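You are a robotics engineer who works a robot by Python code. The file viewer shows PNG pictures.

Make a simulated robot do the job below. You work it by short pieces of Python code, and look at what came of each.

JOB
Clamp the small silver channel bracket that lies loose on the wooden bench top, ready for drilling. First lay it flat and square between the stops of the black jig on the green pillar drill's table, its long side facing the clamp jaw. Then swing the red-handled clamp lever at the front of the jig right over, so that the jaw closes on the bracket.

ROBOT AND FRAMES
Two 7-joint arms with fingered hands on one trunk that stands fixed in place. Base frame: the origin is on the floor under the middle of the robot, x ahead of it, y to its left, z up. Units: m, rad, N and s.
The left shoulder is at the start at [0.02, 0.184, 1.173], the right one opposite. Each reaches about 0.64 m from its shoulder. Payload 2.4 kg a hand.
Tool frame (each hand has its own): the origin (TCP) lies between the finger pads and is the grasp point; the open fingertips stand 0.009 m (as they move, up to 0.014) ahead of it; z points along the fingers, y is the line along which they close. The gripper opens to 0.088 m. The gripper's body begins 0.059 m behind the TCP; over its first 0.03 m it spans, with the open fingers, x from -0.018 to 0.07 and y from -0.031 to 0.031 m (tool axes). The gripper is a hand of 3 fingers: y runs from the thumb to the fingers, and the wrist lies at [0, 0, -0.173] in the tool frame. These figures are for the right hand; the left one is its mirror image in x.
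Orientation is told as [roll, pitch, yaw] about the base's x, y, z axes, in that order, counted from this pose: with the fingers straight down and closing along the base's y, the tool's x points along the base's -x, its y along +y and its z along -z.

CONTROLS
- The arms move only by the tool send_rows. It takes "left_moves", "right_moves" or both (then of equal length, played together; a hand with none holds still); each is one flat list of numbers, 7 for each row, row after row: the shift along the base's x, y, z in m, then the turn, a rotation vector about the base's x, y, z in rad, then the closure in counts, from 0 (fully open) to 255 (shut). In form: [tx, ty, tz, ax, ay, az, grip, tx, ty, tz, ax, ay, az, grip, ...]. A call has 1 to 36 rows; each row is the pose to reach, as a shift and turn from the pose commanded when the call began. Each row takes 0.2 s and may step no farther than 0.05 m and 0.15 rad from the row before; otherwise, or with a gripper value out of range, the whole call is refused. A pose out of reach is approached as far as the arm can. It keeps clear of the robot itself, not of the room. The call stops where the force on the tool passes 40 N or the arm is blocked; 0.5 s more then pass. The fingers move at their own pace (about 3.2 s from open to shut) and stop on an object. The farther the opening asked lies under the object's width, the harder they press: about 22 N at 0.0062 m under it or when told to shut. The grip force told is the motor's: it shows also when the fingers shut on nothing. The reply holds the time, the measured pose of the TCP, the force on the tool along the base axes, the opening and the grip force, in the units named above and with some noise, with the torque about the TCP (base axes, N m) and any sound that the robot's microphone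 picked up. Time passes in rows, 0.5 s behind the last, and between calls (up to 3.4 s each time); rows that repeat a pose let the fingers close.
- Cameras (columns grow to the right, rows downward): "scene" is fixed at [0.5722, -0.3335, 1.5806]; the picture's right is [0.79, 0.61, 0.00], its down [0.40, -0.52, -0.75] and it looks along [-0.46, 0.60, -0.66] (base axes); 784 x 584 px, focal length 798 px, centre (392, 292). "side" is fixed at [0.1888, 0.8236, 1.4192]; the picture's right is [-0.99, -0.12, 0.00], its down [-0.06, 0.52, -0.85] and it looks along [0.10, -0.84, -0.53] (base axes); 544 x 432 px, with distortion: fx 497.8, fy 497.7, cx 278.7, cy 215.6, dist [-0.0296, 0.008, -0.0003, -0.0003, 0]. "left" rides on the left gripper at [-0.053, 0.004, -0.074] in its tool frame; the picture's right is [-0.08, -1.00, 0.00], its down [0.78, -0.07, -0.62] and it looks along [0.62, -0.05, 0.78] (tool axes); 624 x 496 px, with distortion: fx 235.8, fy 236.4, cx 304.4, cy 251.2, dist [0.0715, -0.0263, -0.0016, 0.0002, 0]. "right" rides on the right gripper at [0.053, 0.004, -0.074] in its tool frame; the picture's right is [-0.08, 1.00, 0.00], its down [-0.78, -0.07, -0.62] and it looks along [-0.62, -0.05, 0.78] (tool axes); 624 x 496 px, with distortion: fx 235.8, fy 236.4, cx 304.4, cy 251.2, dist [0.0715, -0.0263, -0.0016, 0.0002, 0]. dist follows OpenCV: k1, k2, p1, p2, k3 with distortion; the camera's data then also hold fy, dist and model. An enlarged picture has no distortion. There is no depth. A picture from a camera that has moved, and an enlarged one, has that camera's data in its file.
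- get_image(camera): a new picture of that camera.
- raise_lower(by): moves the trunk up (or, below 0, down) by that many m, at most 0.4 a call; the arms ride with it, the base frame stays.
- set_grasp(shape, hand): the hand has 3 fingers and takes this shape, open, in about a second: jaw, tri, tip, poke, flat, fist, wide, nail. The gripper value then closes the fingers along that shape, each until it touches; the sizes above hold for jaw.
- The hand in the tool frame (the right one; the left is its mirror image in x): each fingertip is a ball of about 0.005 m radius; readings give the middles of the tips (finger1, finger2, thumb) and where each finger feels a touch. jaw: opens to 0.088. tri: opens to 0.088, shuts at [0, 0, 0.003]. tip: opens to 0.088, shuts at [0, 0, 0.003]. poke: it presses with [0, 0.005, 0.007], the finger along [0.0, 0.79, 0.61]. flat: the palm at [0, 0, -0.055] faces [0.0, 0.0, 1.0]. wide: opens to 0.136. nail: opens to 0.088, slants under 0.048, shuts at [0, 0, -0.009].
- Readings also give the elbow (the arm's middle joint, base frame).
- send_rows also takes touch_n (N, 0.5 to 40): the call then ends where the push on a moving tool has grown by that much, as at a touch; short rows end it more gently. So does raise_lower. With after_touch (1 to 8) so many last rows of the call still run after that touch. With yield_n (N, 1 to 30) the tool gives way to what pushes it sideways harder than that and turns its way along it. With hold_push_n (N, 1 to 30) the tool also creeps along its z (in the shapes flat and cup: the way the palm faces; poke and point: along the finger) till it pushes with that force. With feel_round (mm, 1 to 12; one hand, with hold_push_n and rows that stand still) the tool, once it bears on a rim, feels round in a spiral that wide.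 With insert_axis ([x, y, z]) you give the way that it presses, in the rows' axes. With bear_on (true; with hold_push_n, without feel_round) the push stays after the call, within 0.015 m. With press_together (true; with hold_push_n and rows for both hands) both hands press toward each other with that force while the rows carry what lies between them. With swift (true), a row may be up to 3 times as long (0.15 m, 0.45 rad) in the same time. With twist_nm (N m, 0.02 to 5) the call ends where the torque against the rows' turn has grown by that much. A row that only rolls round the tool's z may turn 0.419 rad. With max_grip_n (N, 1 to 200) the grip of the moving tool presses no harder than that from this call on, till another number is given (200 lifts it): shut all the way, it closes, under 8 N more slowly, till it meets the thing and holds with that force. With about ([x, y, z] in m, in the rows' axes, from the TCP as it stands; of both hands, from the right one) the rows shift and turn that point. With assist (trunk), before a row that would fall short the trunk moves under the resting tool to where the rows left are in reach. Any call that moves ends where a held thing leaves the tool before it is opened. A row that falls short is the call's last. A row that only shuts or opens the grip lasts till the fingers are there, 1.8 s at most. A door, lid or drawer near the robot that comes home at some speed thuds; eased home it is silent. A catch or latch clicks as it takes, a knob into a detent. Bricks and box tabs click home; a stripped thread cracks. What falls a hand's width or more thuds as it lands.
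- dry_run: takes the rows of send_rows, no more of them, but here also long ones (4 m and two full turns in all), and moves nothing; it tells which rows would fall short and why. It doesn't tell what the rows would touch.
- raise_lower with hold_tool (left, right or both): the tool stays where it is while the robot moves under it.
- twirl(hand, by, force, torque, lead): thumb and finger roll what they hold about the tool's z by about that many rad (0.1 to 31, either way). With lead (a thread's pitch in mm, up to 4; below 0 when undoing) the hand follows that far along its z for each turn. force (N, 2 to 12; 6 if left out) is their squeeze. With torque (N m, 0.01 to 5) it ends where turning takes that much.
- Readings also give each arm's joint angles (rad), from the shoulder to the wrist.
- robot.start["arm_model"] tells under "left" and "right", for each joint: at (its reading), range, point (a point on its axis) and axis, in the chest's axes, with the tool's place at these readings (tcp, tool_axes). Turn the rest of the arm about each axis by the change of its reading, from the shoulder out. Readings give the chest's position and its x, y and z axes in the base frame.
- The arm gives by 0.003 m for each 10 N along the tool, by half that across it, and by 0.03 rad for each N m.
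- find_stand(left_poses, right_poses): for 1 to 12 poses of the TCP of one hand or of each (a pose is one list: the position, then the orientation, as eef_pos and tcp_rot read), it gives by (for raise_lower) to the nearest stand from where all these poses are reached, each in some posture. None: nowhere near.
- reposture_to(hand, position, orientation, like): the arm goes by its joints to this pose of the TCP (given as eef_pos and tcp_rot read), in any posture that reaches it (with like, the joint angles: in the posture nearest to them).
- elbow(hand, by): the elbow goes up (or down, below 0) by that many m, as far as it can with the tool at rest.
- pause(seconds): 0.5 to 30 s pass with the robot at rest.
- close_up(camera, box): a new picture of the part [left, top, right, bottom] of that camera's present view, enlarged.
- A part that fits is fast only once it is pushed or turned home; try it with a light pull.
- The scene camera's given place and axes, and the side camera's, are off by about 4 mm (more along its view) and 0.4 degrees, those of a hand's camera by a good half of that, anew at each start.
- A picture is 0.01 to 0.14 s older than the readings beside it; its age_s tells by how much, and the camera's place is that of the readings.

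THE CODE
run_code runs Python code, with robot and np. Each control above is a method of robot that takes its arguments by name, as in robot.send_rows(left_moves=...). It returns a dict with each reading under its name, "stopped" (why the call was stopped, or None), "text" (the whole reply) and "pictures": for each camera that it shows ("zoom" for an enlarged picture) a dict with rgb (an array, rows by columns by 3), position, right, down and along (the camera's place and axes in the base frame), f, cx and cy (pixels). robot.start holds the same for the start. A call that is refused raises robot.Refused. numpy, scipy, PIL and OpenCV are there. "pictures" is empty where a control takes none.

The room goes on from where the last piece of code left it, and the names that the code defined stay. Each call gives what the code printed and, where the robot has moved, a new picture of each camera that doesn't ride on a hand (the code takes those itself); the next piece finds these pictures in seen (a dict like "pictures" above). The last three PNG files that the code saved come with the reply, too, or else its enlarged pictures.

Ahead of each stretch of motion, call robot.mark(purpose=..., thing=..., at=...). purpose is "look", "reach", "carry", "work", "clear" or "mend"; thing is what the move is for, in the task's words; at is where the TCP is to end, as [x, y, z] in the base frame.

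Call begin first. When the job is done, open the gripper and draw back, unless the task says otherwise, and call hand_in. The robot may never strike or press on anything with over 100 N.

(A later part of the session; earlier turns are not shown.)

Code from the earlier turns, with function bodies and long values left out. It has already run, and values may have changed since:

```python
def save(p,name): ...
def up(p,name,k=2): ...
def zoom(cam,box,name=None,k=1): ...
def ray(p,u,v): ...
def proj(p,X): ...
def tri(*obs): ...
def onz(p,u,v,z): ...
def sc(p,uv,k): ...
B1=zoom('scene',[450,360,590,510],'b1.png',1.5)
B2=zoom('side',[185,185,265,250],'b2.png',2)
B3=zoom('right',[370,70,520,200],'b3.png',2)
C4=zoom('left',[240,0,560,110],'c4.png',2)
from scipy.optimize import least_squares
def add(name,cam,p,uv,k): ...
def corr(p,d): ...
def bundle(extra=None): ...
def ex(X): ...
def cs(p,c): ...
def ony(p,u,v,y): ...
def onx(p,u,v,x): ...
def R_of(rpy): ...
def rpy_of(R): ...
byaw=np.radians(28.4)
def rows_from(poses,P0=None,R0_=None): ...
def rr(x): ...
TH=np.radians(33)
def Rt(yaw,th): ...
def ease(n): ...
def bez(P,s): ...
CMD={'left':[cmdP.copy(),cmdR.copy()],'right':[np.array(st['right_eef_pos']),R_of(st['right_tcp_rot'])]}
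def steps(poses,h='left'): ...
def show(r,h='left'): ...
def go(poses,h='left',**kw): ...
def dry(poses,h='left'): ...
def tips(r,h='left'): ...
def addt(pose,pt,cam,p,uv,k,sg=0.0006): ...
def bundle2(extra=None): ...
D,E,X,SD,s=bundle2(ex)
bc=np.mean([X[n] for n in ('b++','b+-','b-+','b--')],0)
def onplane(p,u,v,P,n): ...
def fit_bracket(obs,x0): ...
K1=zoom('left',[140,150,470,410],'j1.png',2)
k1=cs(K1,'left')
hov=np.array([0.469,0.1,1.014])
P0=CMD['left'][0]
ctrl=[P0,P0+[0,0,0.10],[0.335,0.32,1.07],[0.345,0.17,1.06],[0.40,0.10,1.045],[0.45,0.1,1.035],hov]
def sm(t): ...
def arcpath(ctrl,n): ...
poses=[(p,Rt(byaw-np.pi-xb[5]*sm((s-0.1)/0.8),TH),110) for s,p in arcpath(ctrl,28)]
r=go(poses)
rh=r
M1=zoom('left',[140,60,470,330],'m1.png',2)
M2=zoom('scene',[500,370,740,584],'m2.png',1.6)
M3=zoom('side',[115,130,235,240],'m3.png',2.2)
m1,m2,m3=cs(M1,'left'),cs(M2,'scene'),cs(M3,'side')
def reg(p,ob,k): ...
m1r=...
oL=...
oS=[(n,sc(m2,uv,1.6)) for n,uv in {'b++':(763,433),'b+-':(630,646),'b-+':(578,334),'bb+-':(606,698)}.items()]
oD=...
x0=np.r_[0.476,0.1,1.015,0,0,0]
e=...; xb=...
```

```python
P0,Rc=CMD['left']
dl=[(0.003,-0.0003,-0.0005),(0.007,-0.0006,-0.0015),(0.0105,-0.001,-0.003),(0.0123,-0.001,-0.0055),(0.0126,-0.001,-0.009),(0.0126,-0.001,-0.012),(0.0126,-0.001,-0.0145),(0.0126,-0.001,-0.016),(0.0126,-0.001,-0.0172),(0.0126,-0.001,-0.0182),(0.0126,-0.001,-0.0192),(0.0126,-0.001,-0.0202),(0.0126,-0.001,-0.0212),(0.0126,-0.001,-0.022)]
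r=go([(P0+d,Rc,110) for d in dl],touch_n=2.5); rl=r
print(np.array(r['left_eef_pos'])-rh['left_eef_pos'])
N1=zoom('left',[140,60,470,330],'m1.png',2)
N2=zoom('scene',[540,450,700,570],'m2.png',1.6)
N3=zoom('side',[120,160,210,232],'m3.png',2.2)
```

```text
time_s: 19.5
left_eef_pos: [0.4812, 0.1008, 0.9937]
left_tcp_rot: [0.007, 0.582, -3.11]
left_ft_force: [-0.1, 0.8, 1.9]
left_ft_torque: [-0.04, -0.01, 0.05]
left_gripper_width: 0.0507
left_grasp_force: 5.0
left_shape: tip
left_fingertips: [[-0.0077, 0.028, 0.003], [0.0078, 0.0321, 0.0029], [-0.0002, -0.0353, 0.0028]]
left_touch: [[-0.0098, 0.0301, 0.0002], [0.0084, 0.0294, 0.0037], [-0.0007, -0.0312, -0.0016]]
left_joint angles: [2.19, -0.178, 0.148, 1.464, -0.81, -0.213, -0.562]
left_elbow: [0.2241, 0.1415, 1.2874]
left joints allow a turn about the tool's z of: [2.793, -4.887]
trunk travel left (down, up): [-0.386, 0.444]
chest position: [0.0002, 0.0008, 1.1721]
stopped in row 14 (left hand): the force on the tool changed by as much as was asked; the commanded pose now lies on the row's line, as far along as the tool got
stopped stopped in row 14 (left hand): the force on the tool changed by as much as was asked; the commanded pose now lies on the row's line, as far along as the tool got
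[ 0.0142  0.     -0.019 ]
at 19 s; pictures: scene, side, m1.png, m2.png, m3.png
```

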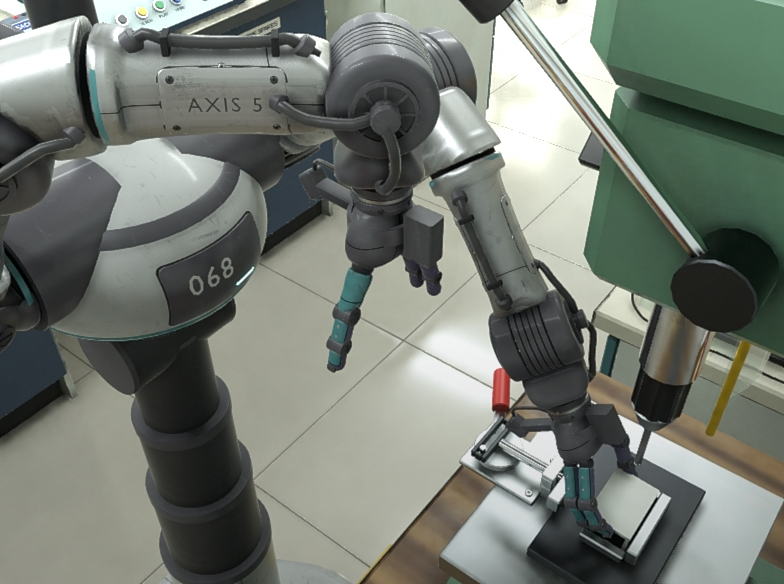

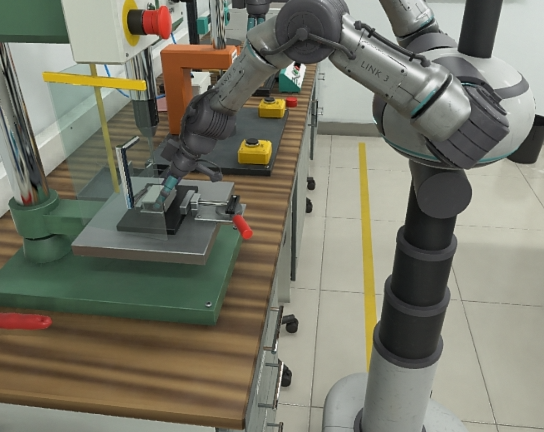

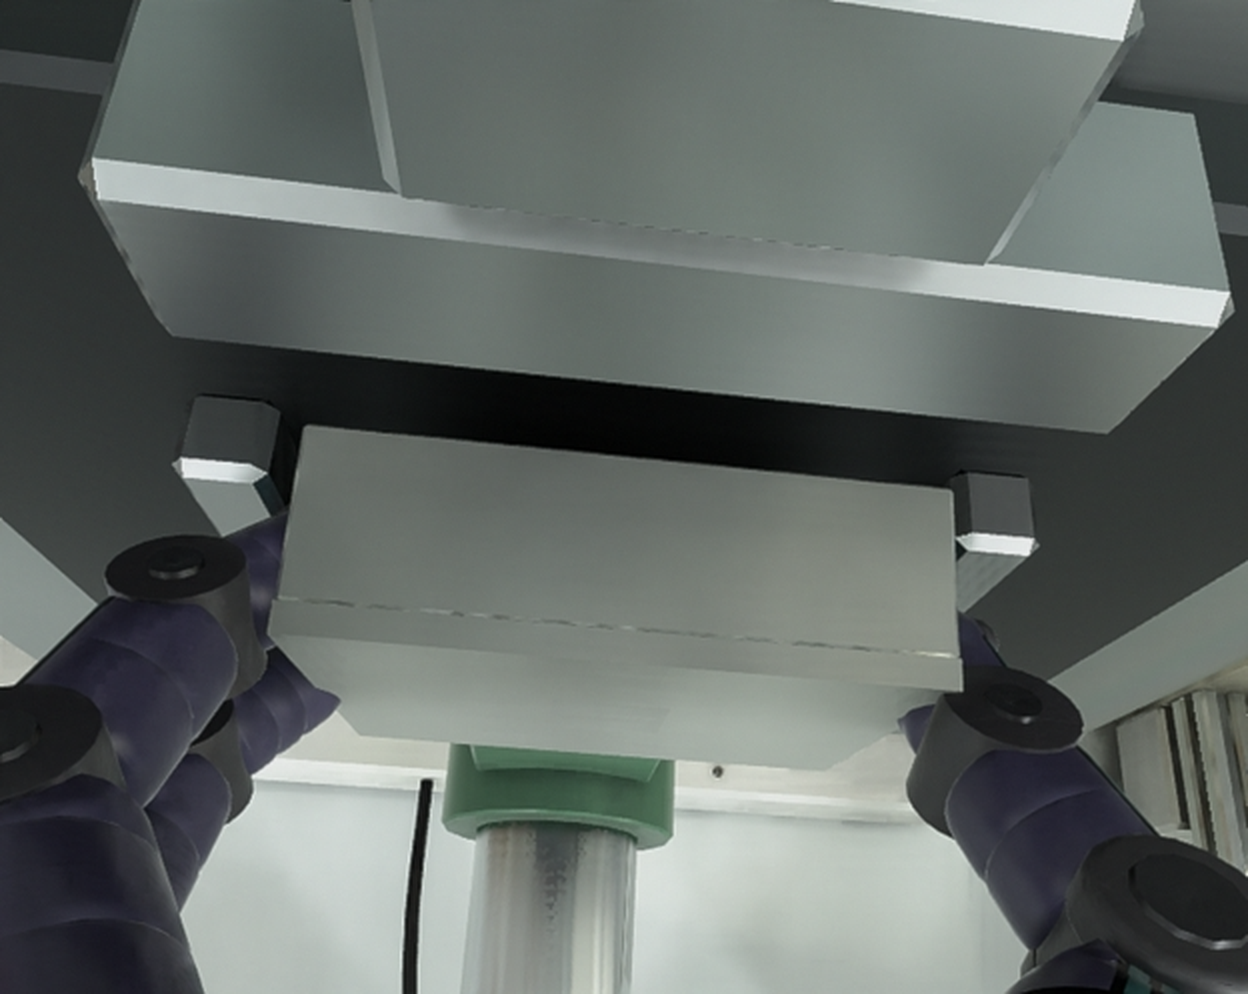

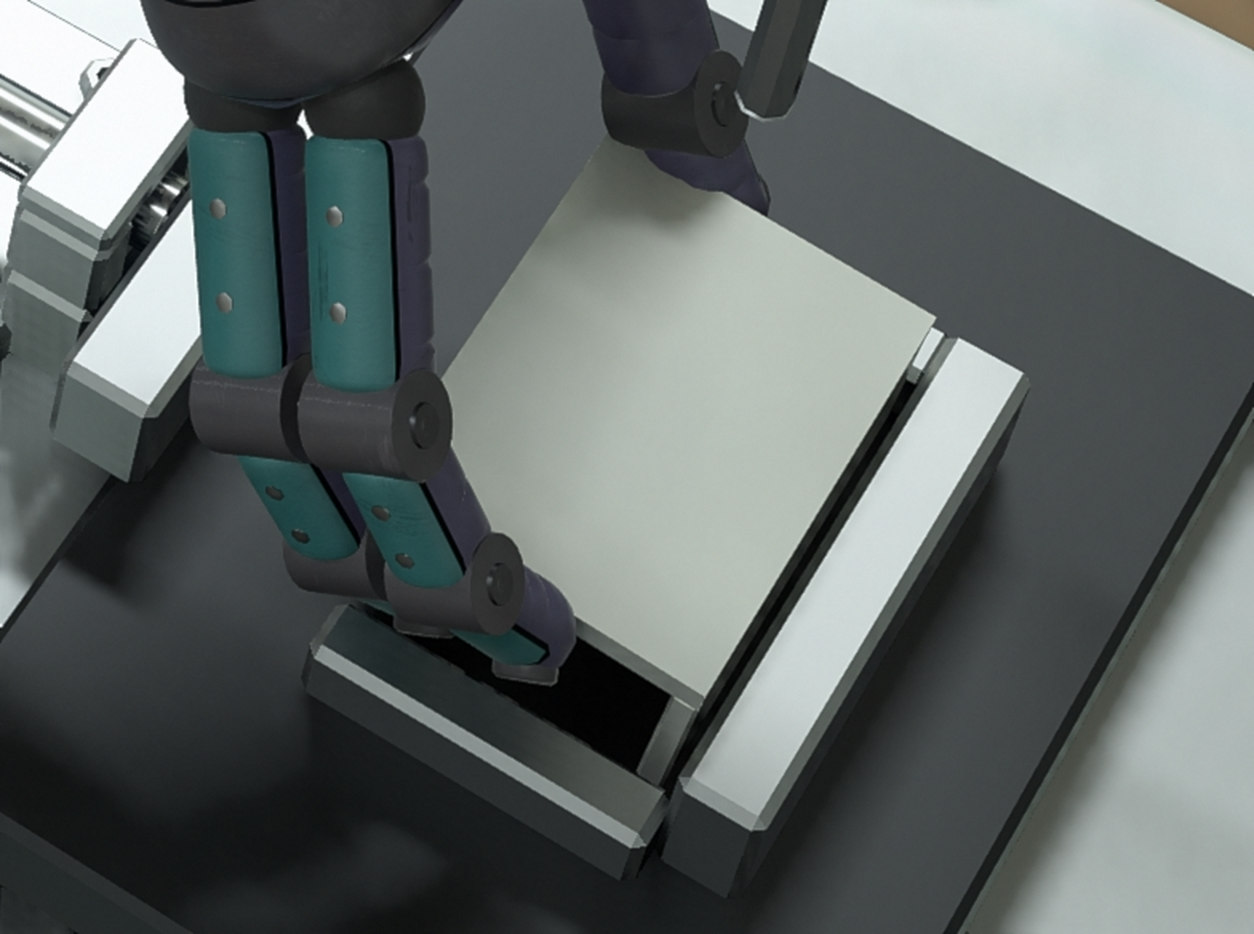

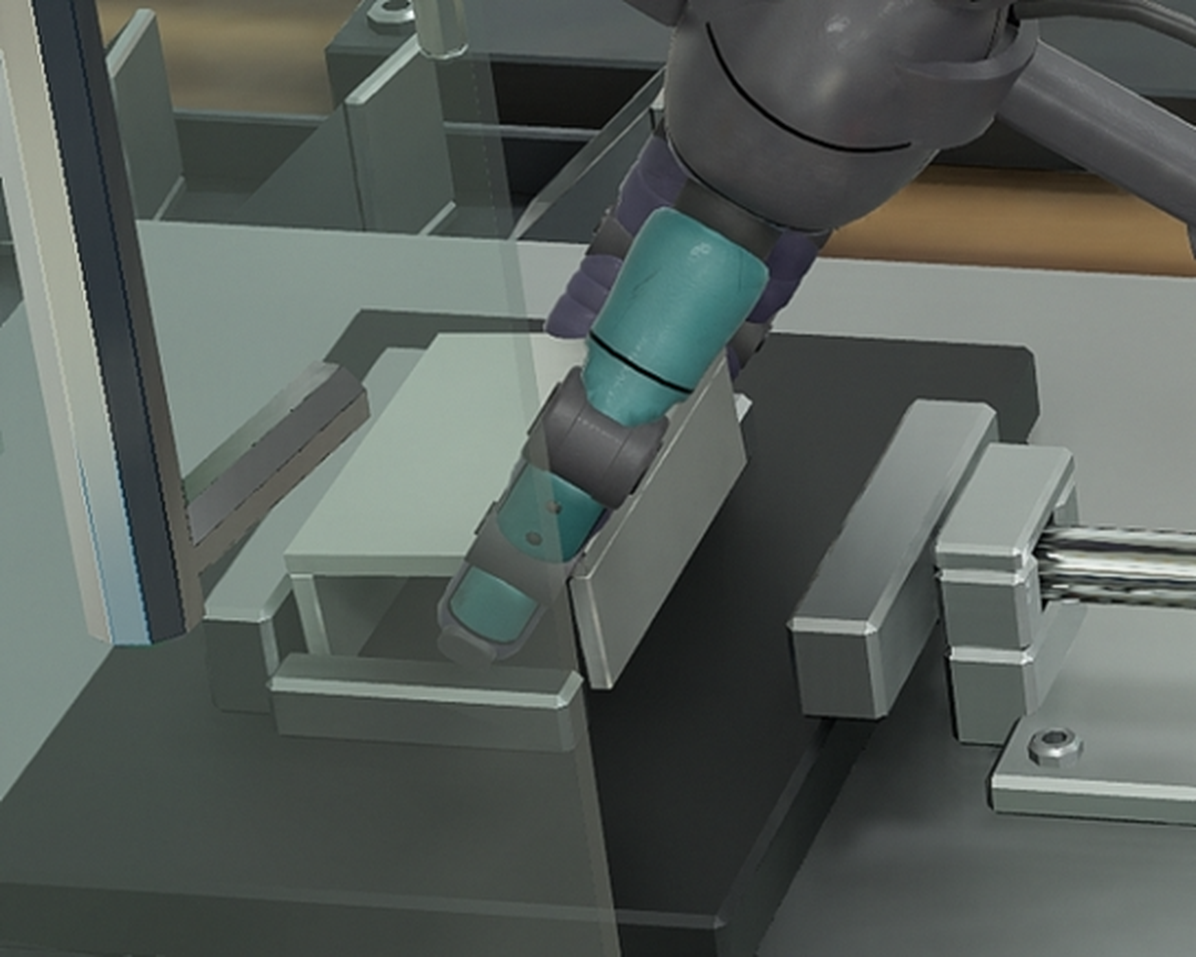

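```python
n1,n2,n3=cs(N1,'left'),cs(N2,'scene'),cs(N3,'side')
n1r=reg(n1,{'jaw--':(99,201),'jaw-+':(1219,326),'jaw++':(1109,433),'jaw+-':(173,334),'R--':(183,476),'R-+':(252,481),'L--':(968,552),'L-+':(1029,556)},2)
oL=[(n,sc(n1r,uv,2)) for n,uv in {'b--':(267,633),'b-+':(962,692),'b++':(824,769),'b+-':(358,734),'bb-+':(953,489),'bb--':(303,425)}.items()]
oS=[(n,sc(n2,uv,1.6)) for n,uv in {'b++':(937,317),'b+-':(704,697)}.items()]
oD=[(n,sc(n3,uv,2.2)) for n,uv in {'b+-':(439,333),'b++':(284,554),'bb-+':(611,689),'bb--':(747,461)}.items()]
for o in (oL,oS+oD,oL+oS+oD):
    xb,e=fit_bracket(o,x0); print(xb[:3],np.degrees(xb[3:]),e)
print(tips(rl))
b1,b2,b3,c4=cs(B1,'scene'),cs(B2,'side'),cs(B3,'right'),cs(C4,'left')
hend=tri(sc(b2,(845,661),2),sc(c4,(664,254),2)); print('handle end',hend)
print('handle start',onz(*sc(b1,(475,285),1.5),hend[0][2]),onz(*sc(b3,(672,382),2),hend[0][2]))
s_=least_squares(rr,[0.365,0.102,0.977,0.025]); print('disc',s_.x,np.abs(s_.fun).max())
print('handle width',np.linalg.norm(onz(*sc(b1,(426,200),1.5),0.979)-onz(*sc(b1,(530,200),1.5),0.979)))
C=np.array([0.3655,0.1003])
def lev(a,rad,z): a=np.radians(a); return np.array([C[0]+rad*np.cos(a),C[1]+rad*np.sin(a),z])
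for off,nm in ((0,'camera outward'),(np.pi,'camera inward')):
    test=[(CMD['left'][0]+[-0.02,0,0.035],Rc,40),(np.array([0.39,0.14,1.04]),Rt(np.radians(150 if off==0 else 240),0.3),40)]
    for a,z in [(120,1.02),(120,0.979)]+[(a,0.979) for a in range(135,256,15)]+[(255,1.05)]:
        test.append((lev(a,0.075,z),Rt(np.radians(a)+off,0),100))
    print(nm); dry(test)
test=[]
for a,z in [(120,1.03),(120,0.979)]+[(a,0.979) for a in range(135,256,15)]+[(255,1.05)]:
    test.append((lev(a,0.075,z),Rt(np.radians(a)+np.pi,0),100))
print('right'); dry(test,'right')
```

```text
reg [-0.0002 -0.0002 -0.0003 -0.0039 -0.0008 -0.0007] 1.5077738603154103
[0.489  0.1014 0.9975] [0.1731 3.4885 0.1469] 1.1972641389423302
[0.4885 0.1015 0.9979] [0.2713 3.5612 0.1024] 1.5766635553133028
[0.4886 0.1014 0.9978] [0.1768 3.3219 0.1383] 1.6324826730989344
[[0.4772 0.0726 0.9871]
 [0.4902 0.0689 0.9958]
 [0.4816 0.1361 0.991 ]]
handle end (array([0.3183, 0.1823, 0.9795]), [0.0002, 0.0002])
handle start [0.3425 0.1399 0.9795] [0.3432 0.1405 0.9795]
disc [0.3658 0.0997 0.9793 0.0228] 0.0009301920123971248
handle width 0.017910445404728473
camera outward
[np.float64(0.08205955154642268), 0.6147043774163972] left hand would fall short: row 14 (row 14: the arm would meet the other arm; short by 0.06 m and 0.0 rad; the last pose is in reach with the trunk moved by 0.1 m; with assist the robot looks for a place from which the rows are in reach)
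left fingertips at the last pose, as now bent (base frame): [[0.37, 0.011, 1.047], [0.378, 0.026, 1.047], [0.312, 0.035, 1.048]]
camera inward
[np.float64(0.08205955154642268), 1.0854639638732146] left hand would fall short: row 12, 13, 14 (row 12: the arm would meet the other arm; short by 0.018 m and 0.262 rad; the last pose is in reach with the trunk moved by 0.1 m; with assist the robot looks for a place from which the rows are in reach)
left fingertips at the last pose, as now bent (base frame): [[0.32, 0.041, 1.047], [0.312, 0.027, 1.047], [0.379, 0.017, 1.048]]
right
[np.float64(0.2618286945128666), 1.0471979842092103] right hand would fall short: row 1, 2, 3, 4, 5, 6, 7, 8, 9 (row 1: the arm would meet the other arm; short by 0.201 m and 0.803 rad; another posture of the arm reaches the last pose; with assist the robot looks for a place from which the rows are in reach)
right fingertips at the last pose, as now bent (base frame): [[0.296, 0.032, 1.046], [0.3, 0.048, 1.046], [0.393, 0.014, 1.047]]
at 19 s; pictures: scene, side
```

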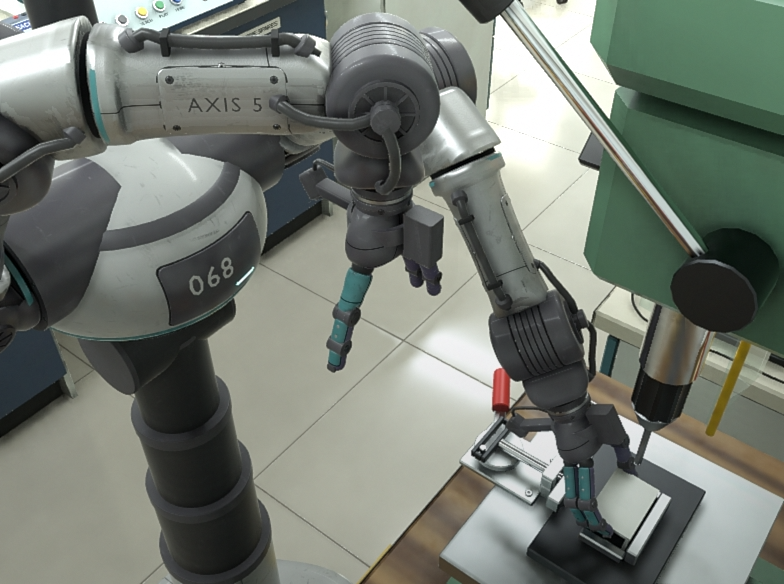

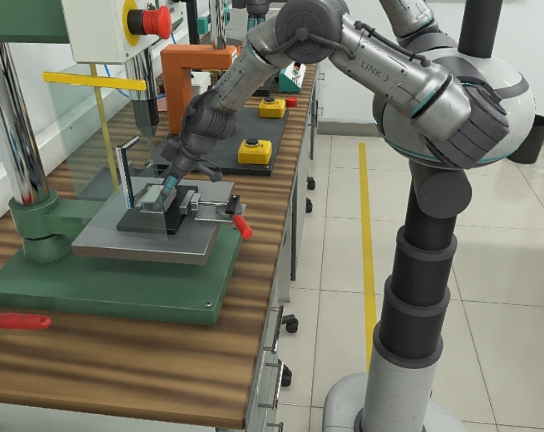

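```python
P0,Rc=CMD['left']
robot.mark(purpose='clear',thing='small silver channel bracket',at=[0.455,0.101,1.03])
r=go([(P0+[0,0,dz],Rc,g) for dz,g in [(0.0008,98),(0.0018,86),(0.0026,74),(0.003,60),(0.003,46)]]); rr_=r
N1=zoom('left',[140,60,470,330],'m1.png',2)
N2=zoom('scene',[540,450,700,570],'m2.png',1.6)
N3=zoom('side',[120,160,210,232],'m3.png',2.2)
```

```text
time_s: 21.8
left_eef_pos: [0.4799, 0.0984, 0.9954]
left_tcp_rot: [0.004, 0.58, -3.111]
left_ft_force: [0.2, 0.1, 0.1]
left_ft_torque: [-0.02, 0.0, 0.04]
left_gripper_width: 0.0695
left_grasp_force: 0.1
left_shape: tip
left_fingertips: [[-0.008, 0.0406, 0.0036], [0.0077, 0.0409, 0.0027], [0.0006, -0.0416, 0.0037]]
left_joint angles: [2.197, -0.175, 0.155, 1.464, -0.808, -0.222, -0.567]
left_elbow: [0.2242, 0.138, 1.2903]
left joints allow a turn about the tool's z of: [2.793, -4.887]
trunk travel left (down, up): [-0.386, 0.444]
chest position: [0.0003, 0.0007, 1.1721]
stopped None
at 22 s; pictures: scene, side, m1.png, m2.png, m3.png
```

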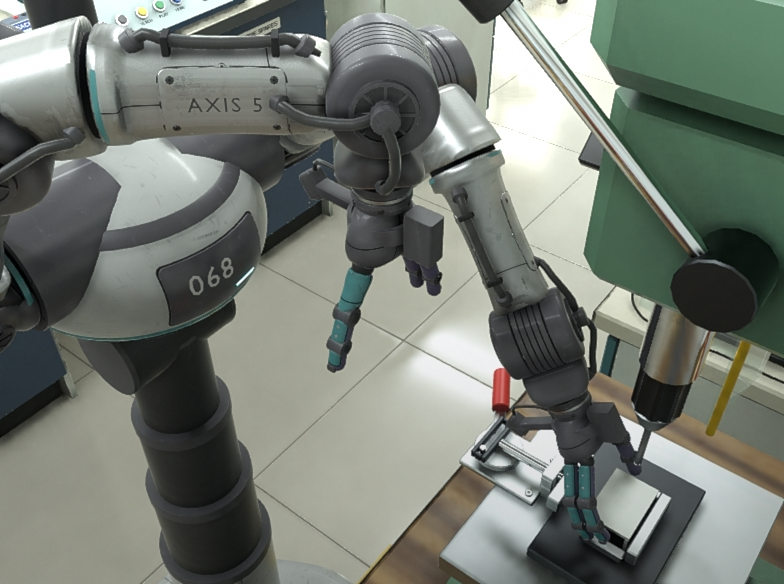

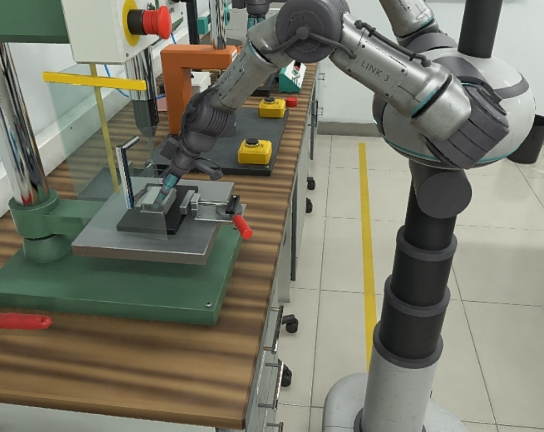

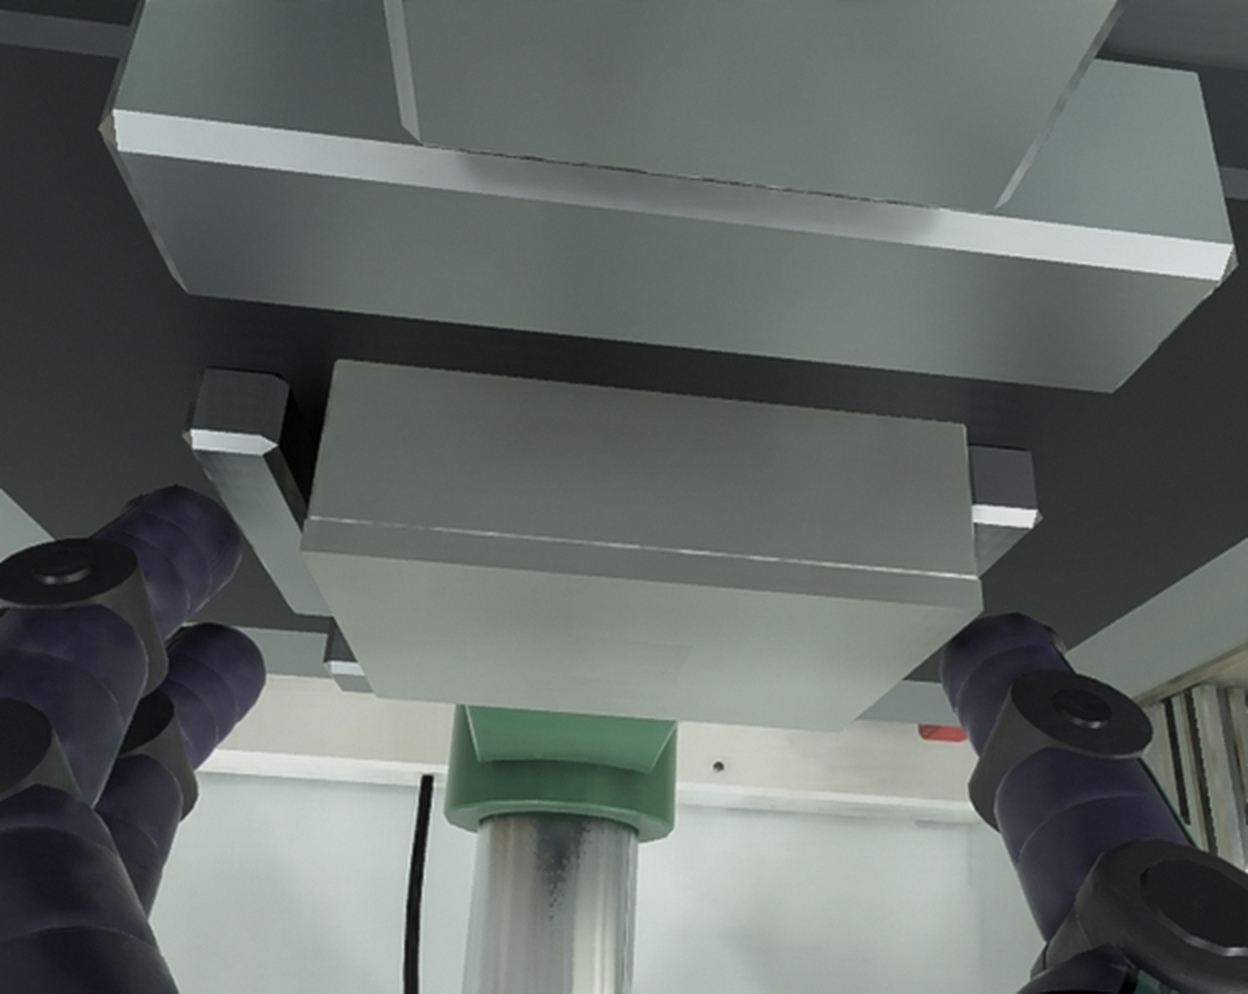

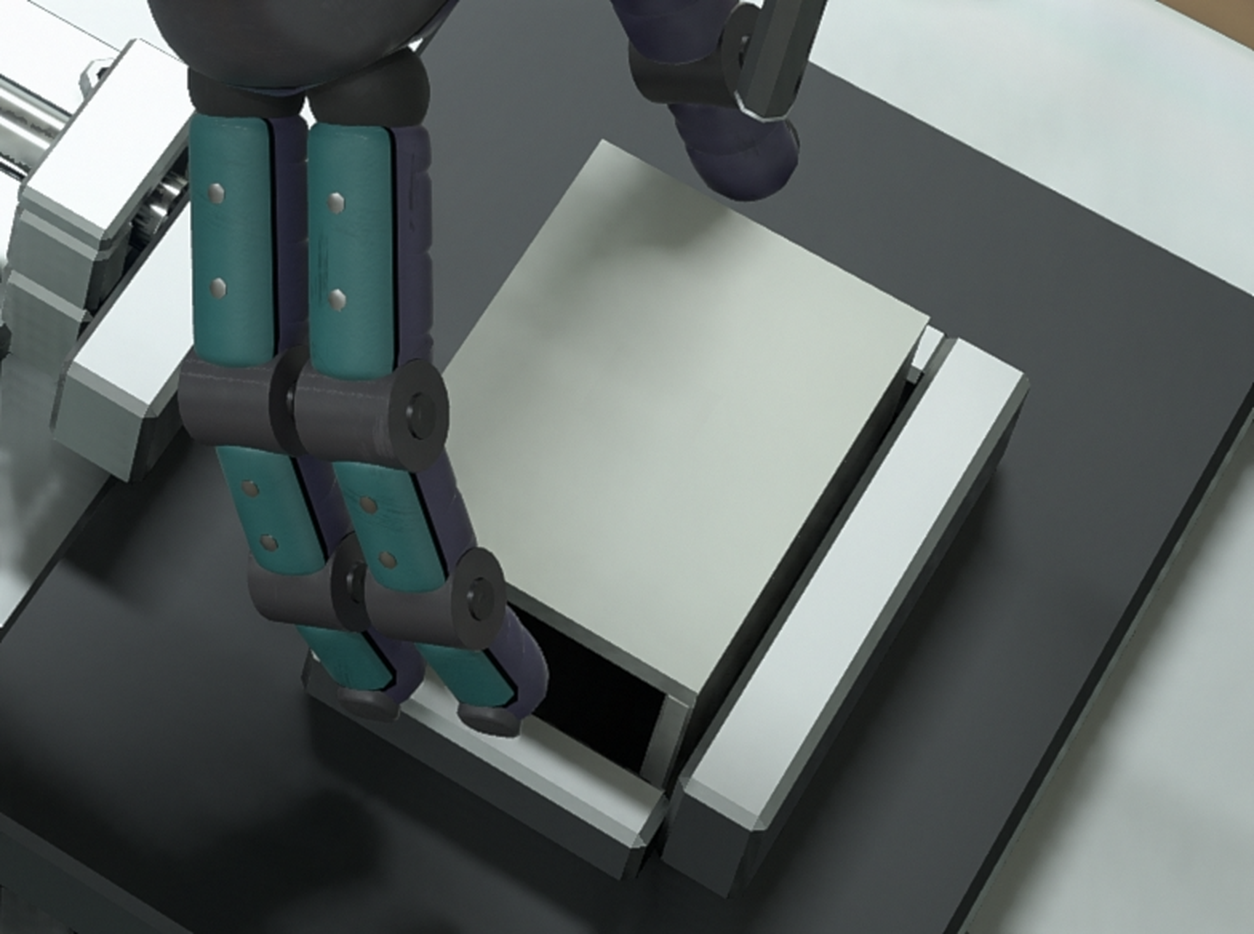

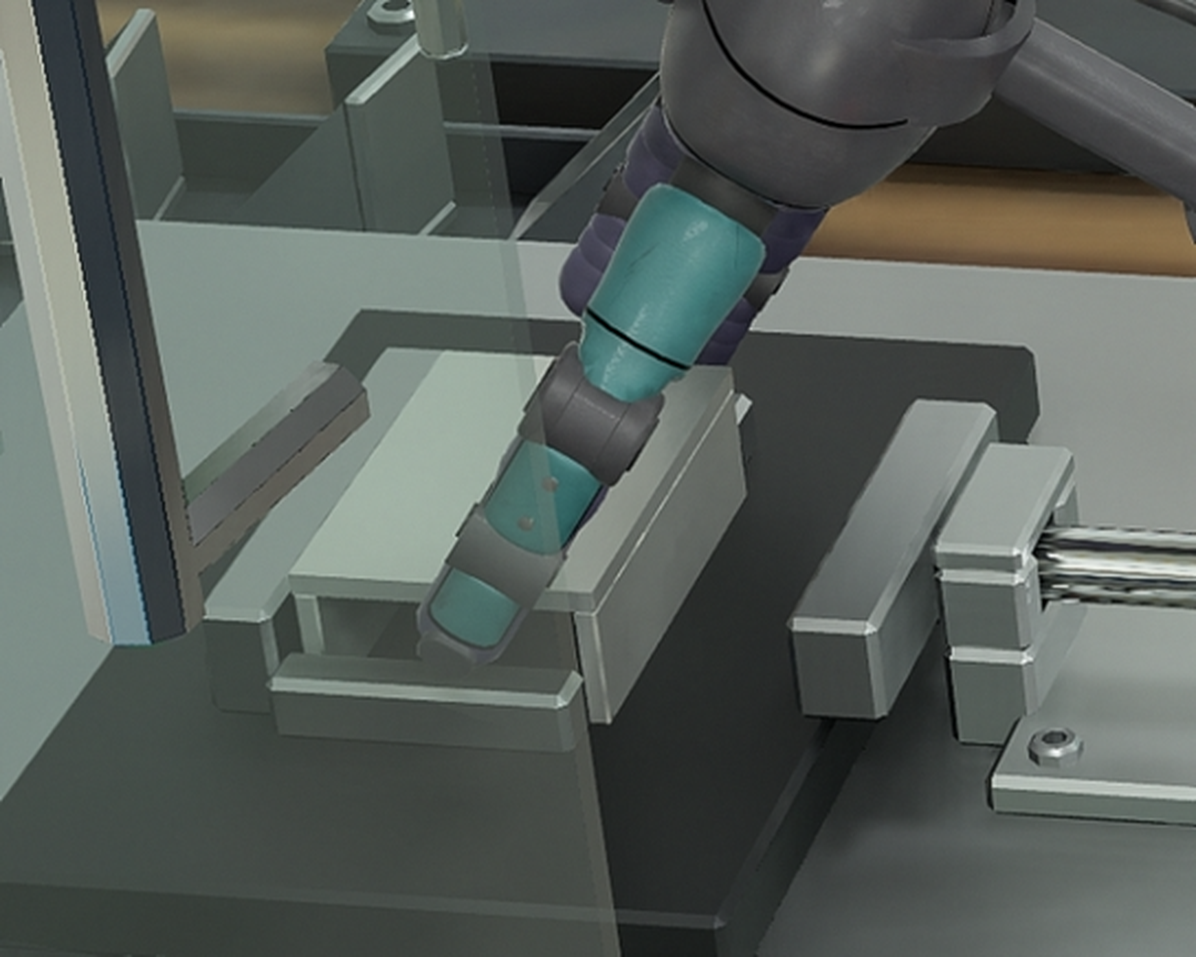

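```python
n2,n3=cs(N2,'scene'),cs(N3,'side')
oS=[(n,sc(n2,uv,1.6)) for n,uv in {'b++':(930,317),'b+-':(696,693),'b-+':(604,139)}.items()]
oD=[(n,sc(n3,uv,2.2)) for n,uv in {'b+-':(443,351),'b++':(289,574),'b--':(732,367),'b-+':(594,593),'bb-+':(610,724),'bb--':(747,495)}.items()]
xb,e=fit_bracket(oS+oD,x0); print('bracket',xb[:3],np.degrees(xb[3:]),e)
CMD['left']=[np.array([0.4812,0.0992,0.9958]),Rc]
P0=CMD['left'][0]; y0=rpy_of(Rc)[2]%(2*np.pi); LE=np.radians(-18); RAD=0.074; ZH=0.9785
g0=lev(120,RAD,ZH); Rl=Rt(np.radians(120),LE)
preL=g0-0.024*Rl[:,2]
ctrl=[P0,P0+[-0.014,0,0.036],[0.43,0.105,1.045],[0.345,0.155,1.045],g0-0.055*Rl[:,2],preL]
poses=[(p,Rt(y0+(np.radians(120)-y0)*sm((s-0.08)/0.85),TH+(LE-TH)*sm((s-0.08)/0.85)),int(round(46+(125-46)*np.clip((s-0.25)/0.6,0,1)))) for s,p in arcpath(ctrl,20)]
for p,R,g in poses: print(p,(p-0.173*R[:,2]),'blk',p+R@[0.039,0,-0.069],g)
arc=[(g0,Rl,125)]+[(lev(a,RAD,ZH),Rt(np.radians(a),LE),125) for a in range(135,256,15)]+[(lev(255,RAD-0.012,ZH+0.04),Rt(np.radians(255),LE),125)]
print(steps(poses)); ok=dry(poses+arc)
```

```text
bracket [0.4875 0.1028 0.9946] [ 0.0655 -0.1389 -0.0507] 1.5279706251711787
[0.4807 0.0992 0.997 ] [0.3865 0.0962 1.1421] blk [0.4759 0.099  1.0761] 46
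[0.4791 0.0993 1.0005] [0.3849 0.0963 1.1456] blk [0.4743 0.0991 1.0796] 46
[0.4759 0.0995 1.0061] [0.3817 0.0965 1.1512] blk [0.4711 0.0994 1.0852] 46
[0.4703 0.1003 1.0131] [0.3765 0.0977 1.1585] blk [0.4657 0.1002 1.0922] 46
[0.4616 0.1023 1.0205] [0.3712 0.1023 1.168 ] blk [0.4588 0.1023 1.0997] 46
[0.4507 0.1055 1.0266] [0.368  0.1106 1.1785] blk [0.4519 0.1054 1.1059] 46
[0.4393 0.1094 1.031 ] [0.3683 0.12   1.1884] blk [0.446  0.1084 1.11  ] 53
[0.4276 0.1139 1.0341] [0.3716 0.1284 1.1972] blk [0.4408 0.1104 1.1122] 61
[0.4158 0.1186 1.0362] [0.3771 0.1337 1.2042] blk [0.4356 0.1108 1.1126] 70
[0.4039 0.1236 1.0374] [0.3829 0.135  1.2088] blk [0.4295 0.1097 1.1112] 79
[0.3921 0.1287 1.0378] [0.3872 0.1322 1.2107] blk [0.4218 0.1073 1.1081] 88
[0.3803 0.1339 1.0373] [0.3885 0.1263 1.21  ] blk [0.4122 0.1045 1.1037] 96
[0.3686 0.1391 1.0358] [0.3861 0.1191 1.2067] blk [0.4009 0.1021 1.098 ] 105
[0.3572 0.1443 1.0328] [0.3802 0.1126 1.2014] blk [0.3887 0.1009 1.0912] 114
[0.3464 0.1491 1.0277] [0.3721 0.1084 1.1938] blk [0.3767 0.1012 1.0831] 123
[0.3386 0.1529 1.0201] [0.3652 0.1074 1.1849] blk [0.3679 0.1027 1.0739] 125
[0.3347 0.1552 1.0123] [0.3614 0.1089 1.1768] blk [0.3639 0.1046 1.0659] 125
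[0.3331 0.1567 1.0062] [0.3598 0.1104 1.1708] blk [0.3623 0.1061 1.0598] 125
[0.3324 0.1576 1.0026] [0.3591 0.1113 1.1671] blk [0.3616 0.107  1.0561] 125
[0.3322 0.158  1.0013] [0.3589 0.1117 1.1659] blk [0.3614 0.1074 1.0549] 125
[np.float64(0.012896221119335407), 0.16342928076157562]
[np.float64(0.04176122603564213), 0.26179938779914985] every row is in reach
left fingertips at the last pose, as now bent (base frame): [[0.386, 0.021, 1.018], [0.39, 0.036, 1.014], [0.308, 0.051, 1.017]]
at 22 s; pictures: scene, side
```

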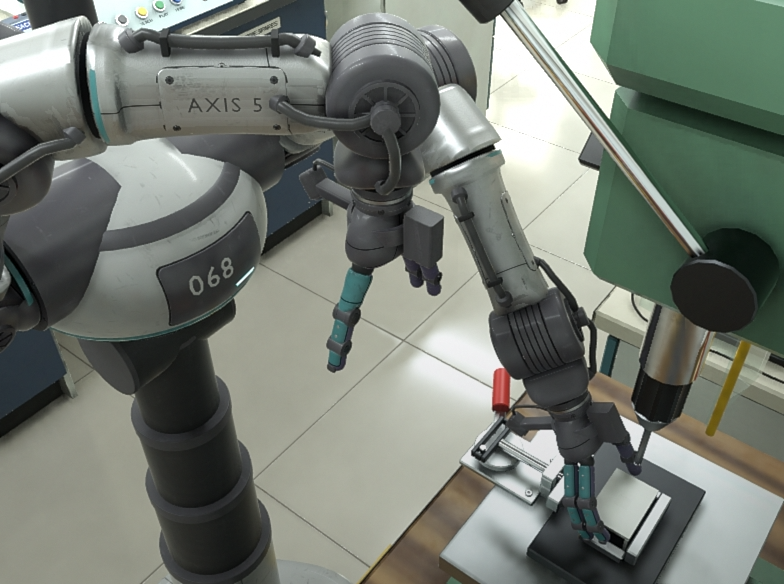

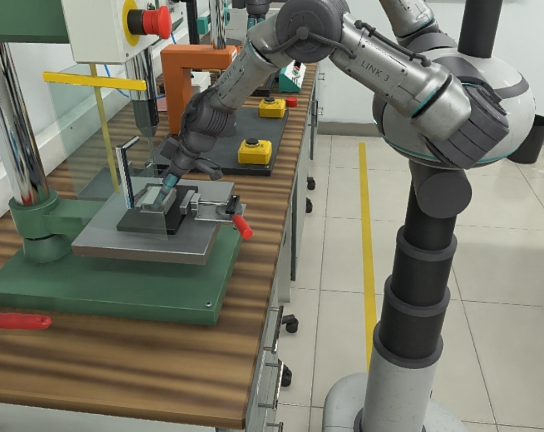

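```python
ctrl=[P0,P0+[-0.014,0,0.032],[0.43,0.105,1.03],[0.345,0.155,1.03],g0-0.055*Rl[:,2]+[-0.008,0.008,0],g0-0.04*Rl[:,2],g0]
def w(s): return sm((s-0.13)/0.79)
poses=[(p,Rt(y0+(np.radians(120)-y0)*sm((s-0.08)/0.78),TH+(LE-TH)*w(s)),int(round(46+(125-46)*np.clip((s-0.25)/0.6,0,1)))) for s,p in arcpath(ctrl,24)]
for p,R,g in poses[::2]: print(p,(p-0.173*R[:,2]),'blk',p+R@[0.039,0,-0.069],g)
if dry(poses) and steps(poses)[1]<0.15:
    robot.mark(purpose='reach',thing='red-handled clamp lever',at=[float(v) for v in g0])
    r=go(poses); print(g0,rpy_of(Rl))
    O1=zoom('left',[120,100,490,400],'m1.png',2)
    O2=zoom('scene',[420,300,700,584],'m2.png',1.6)
    O3=zoom('side',[180,160,290,255],'m3.png',2.2)
```

```text
[0.4808 0.0992 0.9967] [0.3866 0.0962 1.1418] blk [0.4759 0.099  1.0758] 46
[0.4769 0.0994 1.0033] [0.3827 0.0964 1.1484] blk [0.472  0.0993 1.0824] 46
[0.4655 0.1014 1.0134] [0.3713 0.0991 1.1584] blk [0.4607 0.1013 1.0925] 46
[0.4458 0.1074 1.0212] [0.3566 0.113  1.1693] blk [0.4435 0.1076 1.1004] 46
[0.4245 0.1155 1.0252] [0.3544 0.1323 1.1825] blk [0.431  0.1139 1.1042] 57
[0.4032 0.1245 1.0271] [0.3625 0.1444 1.1941] blk [0.4208 0.1159 1.1039] 72
[0.3821 0.1339 1.0276] [0.3715 0.1425 1.2001] blk [0.4081 0.1128 1.0995] 86
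[0.3612 0.1435 1.0263] [0.372  0.1305 1.1985] blk [0.3902 0.1084 1.0912] 101
[0.3412 0.153  1.0201] [0.3627 0.1184 1.1882] blk [0.3698 0.107  1.078 ] 115
[0.3317 0.1589 1.0017] [0.358  0.1134 1.1666] blk [0.3607 0.1086 1.0556] 125
[0.3297 0.1622 0.9868] [0.3564 0.1159 1.1513] blk [0.3589 0.1116 1.0404] 125
[0.3286 0.1641 0.9794] [0.3554 0.1178 1.144 ] blk [0.3579 0.1135 1.033 ] 125
[np.float64(0.011565594354125491), 0.1473239116600065] every row is in reach
left fingertips at the last pose, as now bent (base frame): [[0.288, 0.152, 0.978], [0.295, 0.138, 0.974], [0.364, 0.186, 0.977]]
time_s: 26.9
left_eef_pos: [0.3275, 0.1636, 0.9791]
left_tcp_rot: [0.001, -0.315, 2.091]
left_ft_force: [0.2, 0.1, 0.5]
left_ft_torque: [-0.01, 0.01, 0.0]
left_gripper_width: 0.0447
left_grasp_force: 0.1
left_shape: tip
left_fingertips: [[-0.008, 0.0282, 0.0029], [0.0076, 0.0276, 0.0042], [-0.0001, -0.0279, 0.0036]]
left_joint angles: [2.18, 0.234, 0.525, 1.707, -0.927, -1.086, -1.749]
left_elbow: [0.2263, 0.2293, 1.2881]
left joints allow a turn about the tool's z of: [1.396, -5.585]
trunk travel left (down, up): [-0.386, 0.444]
chest position: [0.0003, 0.0008, 1.1721]
stopped None
[0.3285 0.1644 0.9785] [ 0.     -0.3142  2.0944]
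at 27 s; pictures: scene, side, m1.png, m2.png, m3.png
```

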